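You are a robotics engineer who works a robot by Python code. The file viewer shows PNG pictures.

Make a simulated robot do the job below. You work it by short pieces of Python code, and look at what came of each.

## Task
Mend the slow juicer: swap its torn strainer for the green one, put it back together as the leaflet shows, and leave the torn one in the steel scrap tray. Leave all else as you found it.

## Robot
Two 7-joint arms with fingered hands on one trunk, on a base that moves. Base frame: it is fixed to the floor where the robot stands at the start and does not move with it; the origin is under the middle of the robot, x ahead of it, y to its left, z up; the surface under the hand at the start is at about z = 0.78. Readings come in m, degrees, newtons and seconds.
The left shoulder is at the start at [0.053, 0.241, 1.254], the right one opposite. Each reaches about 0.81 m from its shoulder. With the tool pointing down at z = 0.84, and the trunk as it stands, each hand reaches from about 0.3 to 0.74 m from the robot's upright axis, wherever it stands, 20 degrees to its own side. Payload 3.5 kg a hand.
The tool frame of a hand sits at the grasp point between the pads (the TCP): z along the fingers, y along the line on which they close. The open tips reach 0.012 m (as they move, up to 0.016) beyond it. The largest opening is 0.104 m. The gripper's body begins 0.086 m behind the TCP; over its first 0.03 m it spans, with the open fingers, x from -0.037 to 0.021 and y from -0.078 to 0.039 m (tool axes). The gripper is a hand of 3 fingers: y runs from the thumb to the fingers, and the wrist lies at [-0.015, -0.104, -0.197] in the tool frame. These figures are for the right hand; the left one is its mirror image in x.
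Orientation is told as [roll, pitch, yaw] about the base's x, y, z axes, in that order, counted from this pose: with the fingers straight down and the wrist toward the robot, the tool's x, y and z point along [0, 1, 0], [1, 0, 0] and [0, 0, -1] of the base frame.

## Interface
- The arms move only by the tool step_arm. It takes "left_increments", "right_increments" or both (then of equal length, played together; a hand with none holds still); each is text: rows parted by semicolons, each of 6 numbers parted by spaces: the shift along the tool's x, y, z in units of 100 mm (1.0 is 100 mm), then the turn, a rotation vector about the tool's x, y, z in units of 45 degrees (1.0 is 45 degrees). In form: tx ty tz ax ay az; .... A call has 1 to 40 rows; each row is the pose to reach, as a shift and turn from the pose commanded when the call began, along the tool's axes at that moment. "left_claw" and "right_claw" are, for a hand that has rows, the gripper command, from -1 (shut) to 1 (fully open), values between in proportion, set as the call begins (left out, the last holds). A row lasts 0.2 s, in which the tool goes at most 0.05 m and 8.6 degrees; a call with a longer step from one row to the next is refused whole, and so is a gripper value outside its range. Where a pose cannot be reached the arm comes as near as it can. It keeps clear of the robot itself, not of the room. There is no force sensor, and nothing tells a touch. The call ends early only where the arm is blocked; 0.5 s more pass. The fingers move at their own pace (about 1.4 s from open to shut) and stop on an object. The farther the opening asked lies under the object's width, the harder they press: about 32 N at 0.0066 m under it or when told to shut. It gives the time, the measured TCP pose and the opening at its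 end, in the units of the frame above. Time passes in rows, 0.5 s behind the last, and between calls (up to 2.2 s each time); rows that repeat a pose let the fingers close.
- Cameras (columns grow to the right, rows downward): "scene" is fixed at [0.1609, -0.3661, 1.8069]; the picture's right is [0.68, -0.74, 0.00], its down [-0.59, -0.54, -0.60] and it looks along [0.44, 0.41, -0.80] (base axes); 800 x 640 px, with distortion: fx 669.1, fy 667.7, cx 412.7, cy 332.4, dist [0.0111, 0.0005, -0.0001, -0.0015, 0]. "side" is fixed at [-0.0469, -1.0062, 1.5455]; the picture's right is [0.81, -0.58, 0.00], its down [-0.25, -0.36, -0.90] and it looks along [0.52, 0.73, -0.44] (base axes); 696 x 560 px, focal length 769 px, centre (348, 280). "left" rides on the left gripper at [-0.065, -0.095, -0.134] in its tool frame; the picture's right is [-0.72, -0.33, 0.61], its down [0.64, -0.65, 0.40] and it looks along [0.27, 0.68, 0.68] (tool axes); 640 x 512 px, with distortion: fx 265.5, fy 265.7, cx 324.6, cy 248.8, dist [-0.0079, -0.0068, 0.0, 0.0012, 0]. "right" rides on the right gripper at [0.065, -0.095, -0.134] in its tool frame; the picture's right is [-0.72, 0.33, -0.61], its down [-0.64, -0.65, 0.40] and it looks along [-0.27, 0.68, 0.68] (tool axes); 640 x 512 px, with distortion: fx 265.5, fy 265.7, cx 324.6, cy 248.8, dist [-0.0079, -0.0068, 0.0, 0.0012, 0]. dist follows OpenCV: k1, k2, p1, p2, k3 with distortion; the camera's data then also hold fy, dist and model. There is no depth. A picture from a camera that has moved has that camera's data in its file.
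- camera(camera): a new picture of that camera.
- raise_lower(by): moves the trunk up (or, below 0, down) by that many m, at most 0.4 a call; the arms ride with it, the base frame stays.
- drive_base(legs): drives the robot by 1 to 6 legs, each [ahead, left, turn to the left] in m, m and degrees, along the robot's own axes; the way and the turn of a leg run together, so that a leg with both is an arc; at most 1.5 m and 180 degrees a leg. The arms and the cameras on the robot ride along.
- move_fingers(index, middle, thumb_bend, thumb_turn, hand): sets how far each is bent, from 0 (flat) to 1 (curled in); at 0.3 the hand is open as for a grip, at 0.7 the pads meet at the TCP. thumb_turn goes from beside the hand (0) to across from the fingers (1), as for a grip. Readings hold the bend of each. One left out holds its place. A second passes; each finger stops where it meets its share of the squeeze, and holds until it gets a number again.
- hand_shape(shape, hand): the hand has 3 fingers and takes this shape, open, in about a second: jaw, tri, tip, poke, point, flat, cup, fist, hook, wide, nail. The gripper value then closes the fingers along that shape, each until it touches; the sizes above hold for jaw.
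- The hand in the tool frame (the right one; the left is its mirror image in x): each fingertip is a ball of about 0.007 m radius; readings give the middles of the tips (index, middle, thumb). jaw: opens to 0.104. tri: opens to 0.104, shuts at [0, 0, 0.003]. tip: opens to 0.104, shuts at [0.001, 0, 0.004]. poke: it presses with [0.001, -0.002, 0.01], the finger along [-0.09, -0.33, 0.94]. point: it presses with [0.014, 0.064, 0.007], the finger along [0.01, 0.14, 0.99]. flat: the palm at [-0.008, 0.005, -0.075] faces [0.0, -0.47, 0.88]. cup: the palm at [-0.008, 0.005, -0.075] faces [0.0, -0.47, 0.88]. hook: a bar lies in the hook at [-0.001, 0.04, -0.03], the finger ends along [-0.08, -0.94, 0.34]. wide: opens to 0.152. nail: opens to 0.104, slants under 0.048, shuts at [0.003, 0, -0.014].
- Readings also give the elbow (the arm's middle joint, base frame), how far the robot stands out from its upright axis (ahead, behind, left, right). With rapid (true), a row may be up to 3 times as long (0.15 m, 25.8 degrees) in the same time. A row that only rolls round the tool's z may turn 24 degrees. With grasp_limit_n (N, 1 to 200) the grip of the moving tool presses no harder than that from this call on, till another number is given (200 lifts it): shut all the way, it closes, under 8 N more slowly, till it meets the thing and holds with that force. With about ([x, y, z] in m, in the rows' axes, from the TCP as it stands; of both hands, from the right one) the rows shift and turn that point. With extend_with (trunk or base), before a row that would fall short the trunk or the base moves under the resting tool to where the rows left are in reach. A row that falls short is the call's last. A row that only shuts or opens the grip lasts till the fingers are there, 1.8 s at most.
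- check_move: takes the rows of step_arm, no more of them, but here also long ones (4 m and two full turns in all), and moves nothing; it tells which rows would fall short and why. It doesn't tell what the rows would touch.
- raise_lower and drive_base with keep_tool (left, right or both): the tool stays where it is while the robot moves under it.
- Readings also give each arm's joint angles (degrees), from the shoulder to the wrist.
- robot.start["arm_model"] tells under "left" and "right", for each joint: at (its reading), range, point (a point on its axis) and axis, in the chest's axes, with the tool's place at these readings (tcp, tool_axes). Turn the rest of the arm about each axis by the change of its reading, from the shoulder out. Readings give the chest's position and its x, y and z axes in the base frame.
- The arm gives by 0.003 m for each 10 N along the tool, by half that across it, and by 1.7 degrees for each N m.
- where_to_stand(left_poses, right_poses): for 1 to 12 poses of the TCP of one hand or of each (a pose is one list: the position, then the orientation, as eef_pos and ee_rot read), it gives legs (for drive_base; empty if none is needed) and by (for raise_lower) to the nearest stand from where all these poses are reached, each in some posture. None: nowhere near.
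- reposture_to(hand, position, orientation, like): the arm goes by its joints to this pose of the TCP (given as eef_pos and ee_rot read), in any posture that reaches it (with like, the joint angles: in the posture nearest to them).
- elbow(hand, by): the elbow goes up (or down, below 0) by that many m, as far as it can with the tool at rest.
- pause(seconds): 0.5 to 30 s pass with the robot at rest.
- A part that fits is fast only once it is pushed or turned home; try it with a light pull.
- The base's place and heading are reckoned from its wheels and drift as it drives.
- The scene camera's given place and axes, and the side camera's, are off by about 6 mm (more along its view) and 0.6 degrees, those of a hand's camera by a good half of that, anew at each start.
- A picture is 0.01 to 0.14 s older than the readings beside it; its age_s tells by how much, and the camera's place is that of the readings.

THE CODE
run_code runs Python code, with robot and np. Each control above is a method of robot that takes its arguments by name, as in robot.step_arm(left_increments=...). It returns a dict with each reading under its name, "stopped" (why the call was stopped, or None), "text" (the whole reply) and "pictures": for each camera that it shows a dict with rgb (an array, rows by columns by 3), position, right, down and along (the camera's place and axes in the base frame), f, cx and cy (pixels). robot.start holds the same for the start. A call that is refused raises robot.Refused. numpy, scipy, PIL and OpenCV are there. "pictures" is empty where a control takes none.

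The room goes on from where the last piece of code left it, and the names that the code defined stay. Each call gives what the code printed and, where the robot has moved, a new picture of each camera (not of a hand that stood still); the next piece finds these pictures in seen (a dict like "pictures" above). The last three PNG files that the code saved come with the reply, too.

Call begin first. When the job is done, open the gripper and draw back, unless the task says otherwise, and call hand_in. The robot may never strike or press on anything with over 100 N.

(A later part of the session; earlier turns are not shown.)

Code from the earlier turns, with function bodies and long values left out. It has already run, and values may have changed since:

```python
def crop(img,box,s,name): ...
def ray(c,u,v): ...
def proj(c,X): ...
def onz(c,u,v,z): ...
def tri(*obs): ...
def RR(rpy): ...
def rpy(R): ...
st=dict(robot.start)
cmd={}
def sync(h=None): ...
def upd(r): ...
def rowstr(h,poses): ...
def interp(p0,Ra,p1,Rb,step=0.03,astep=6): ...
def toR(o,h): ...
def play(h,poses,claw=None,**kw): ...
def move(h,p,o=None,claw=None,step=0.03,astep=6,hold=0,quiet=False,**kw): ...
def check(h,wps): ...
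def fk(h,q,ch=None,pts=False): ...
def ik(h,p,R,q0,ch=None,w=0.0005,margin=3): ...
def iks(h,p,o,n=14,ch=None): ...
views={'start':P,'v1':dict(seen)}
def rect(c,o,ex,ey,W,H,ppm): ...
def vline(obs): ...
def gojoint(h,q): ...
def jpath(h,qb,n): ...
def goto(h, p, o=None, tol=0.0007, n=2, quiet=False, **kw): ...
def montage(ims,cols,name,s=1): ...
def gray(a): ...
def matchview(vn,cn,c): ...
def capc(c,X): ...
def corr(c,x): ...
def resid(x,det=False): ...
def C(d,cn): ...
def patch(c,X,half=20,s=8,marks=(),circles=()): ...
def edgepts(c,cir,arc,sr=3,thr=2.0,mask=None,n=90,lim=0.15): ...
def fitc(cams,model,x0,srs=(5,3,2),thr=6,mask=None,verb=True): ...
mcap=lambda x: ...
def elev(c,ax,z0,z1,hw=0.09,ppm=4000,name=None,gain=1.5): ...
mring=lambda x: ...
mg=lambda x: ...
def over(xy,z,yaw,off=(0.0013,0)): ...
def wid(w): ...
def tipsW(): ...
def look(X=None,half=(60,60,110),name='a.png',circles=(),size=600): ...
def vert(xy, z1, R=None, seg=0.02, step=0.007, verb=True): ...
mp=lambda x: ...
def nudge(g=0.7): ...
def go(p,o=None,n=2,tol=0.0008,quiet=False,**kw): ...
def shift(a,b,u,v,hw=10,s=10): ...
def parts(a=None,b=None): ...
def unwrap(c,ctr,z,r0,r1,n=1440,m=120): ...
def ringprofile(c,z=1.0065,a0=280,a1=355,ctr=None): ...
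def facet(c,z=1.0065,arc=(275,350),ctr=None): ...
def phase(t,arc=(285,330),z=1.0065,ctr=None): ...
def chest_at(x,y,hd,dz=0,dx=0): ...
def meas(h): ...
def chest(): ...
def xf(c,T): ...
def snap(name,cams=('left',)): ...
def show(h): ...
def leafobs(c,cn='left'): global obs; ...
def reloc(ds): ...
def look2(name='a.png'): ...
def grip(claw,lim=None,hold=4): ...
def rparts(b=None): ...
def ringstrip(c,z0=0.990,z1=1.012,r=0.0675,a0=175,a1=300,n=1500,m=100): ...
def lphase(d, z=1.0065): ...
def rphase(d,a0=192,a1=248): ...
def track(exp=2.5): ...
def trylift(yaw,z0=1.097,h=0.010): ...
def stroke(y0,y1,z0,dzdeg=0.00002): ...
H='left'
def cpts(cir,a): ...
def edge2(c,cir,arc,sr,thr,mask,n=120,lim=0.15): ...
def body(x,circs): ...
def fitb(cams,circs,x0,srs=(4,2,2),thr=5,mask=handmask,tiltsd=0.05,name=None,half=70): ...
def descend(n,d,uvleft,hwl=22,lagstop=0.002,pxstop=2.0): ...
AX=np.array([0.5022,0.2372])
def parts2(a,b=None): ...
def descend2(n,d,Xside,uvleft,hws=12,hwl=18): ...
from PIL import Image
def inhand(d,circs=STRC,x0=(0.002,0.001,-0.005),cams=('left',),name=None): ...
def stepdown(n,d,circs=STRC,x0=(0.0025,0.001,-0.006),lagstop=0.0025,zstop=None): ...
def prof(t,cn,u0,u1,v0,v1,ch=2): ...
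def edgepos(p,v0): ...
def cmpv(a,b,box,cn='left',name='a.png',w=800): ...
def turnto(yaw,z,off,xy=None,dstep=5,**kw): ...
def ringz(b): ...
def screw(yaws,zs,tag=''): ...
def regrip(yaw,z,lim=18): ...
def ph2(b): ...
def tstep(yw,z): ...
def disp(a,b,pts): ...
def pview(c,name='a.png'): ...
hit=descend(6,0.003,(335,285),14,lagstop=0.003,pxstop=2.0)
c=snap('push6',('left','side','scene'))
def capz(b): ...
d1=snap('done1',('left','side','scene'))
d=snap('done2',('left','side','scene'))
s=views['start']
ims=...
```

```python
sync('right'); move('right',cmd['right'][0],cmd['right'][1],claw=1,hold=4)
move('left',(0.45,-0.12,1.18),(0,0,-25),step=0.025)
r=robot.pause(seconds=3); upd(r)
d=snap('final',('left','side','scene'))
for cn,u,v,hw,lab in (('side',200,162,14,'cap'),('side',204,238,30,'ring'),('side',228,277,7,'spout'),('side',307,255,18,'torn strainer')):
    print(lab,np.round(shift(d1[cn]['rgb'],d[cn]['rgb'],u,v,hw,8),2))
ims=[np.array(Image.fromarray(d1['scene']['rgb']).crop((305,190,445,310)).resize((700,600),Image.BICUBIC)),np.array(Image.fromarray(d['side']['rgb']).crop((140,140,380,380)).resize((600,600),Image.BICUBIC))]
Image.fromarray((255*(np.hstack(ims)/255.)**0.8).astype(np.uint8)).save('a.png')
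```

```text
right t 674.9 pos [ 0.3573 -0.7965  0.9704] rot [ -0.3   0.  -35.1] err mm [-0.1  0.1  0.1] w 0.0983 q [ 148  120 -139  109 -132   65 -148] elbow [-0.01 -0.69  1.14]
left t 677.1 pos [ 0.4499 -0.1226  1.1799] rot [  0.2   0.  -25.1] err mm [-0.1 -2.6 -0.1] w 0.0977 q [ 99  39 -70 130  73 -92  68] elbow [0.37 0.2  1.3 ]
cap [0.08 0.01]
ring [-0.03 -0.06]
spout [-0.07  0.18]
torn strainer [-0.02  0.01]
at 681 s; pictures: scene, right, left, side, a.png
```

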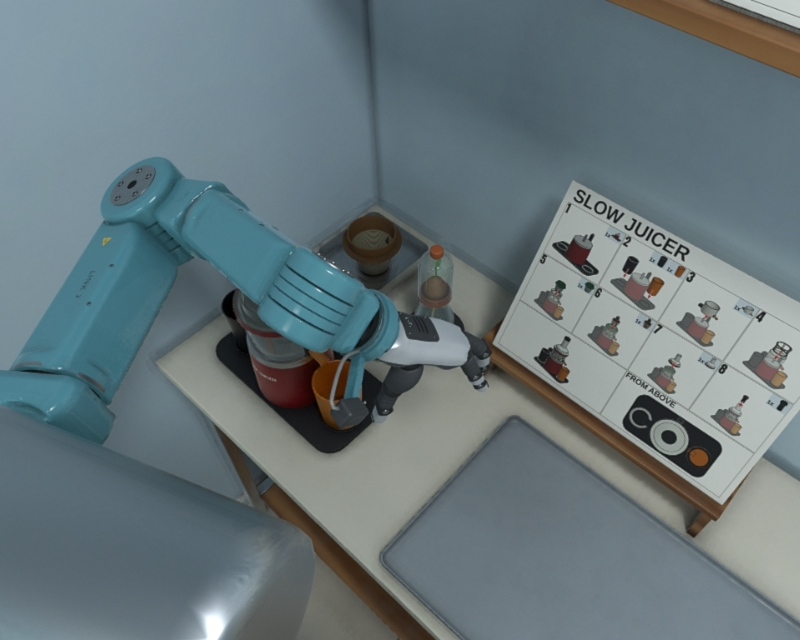

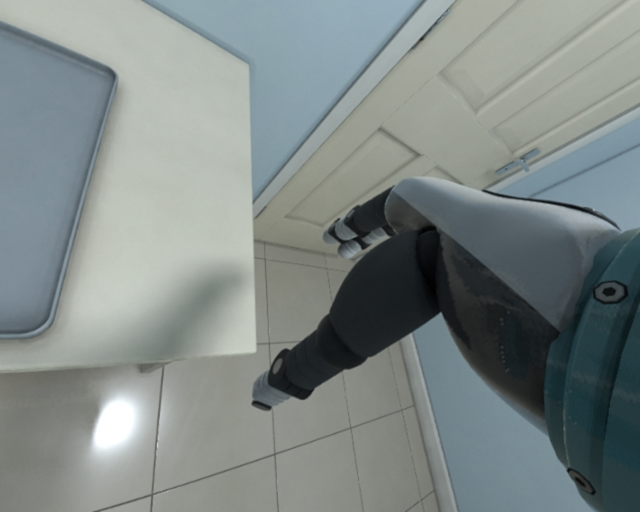

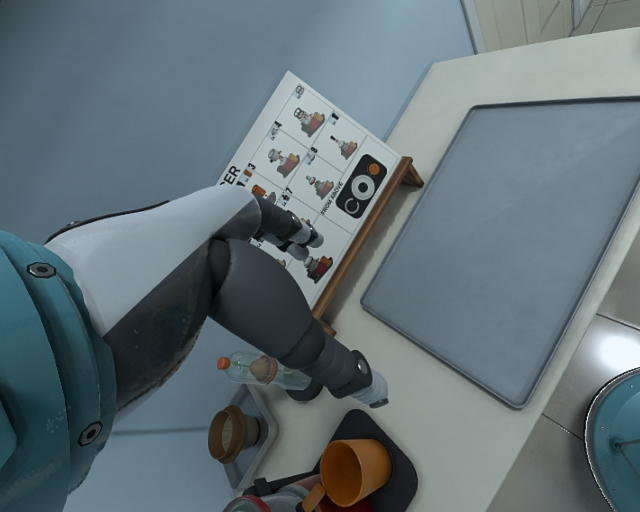

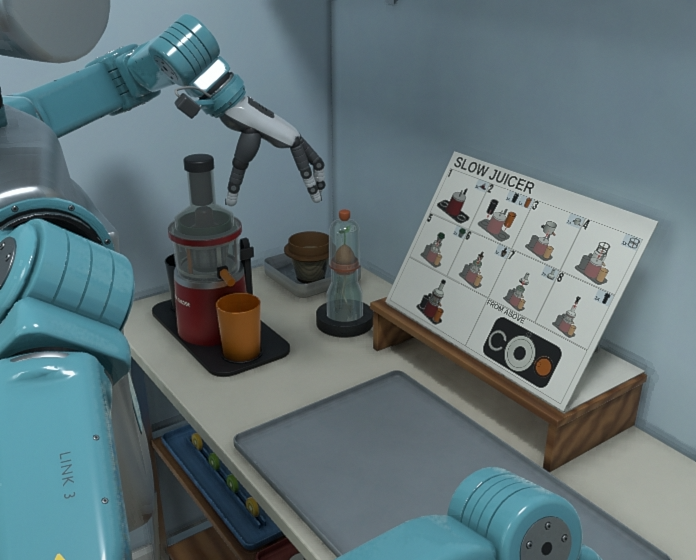

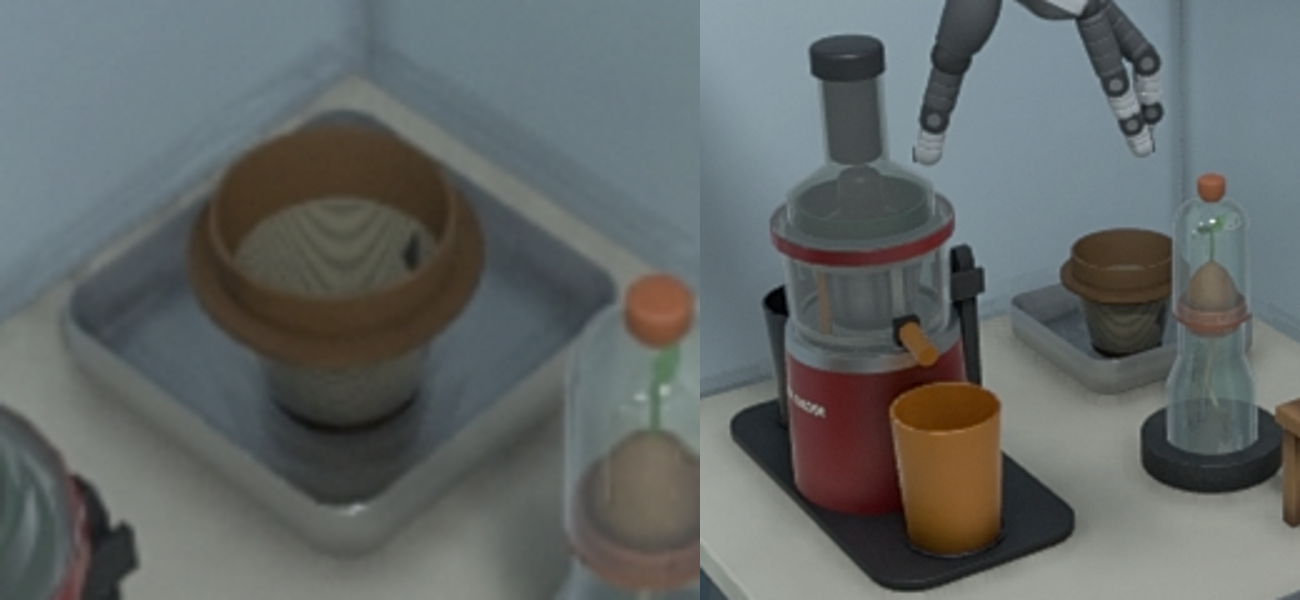

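Request:
hand_in()

```text
Handed in.
```

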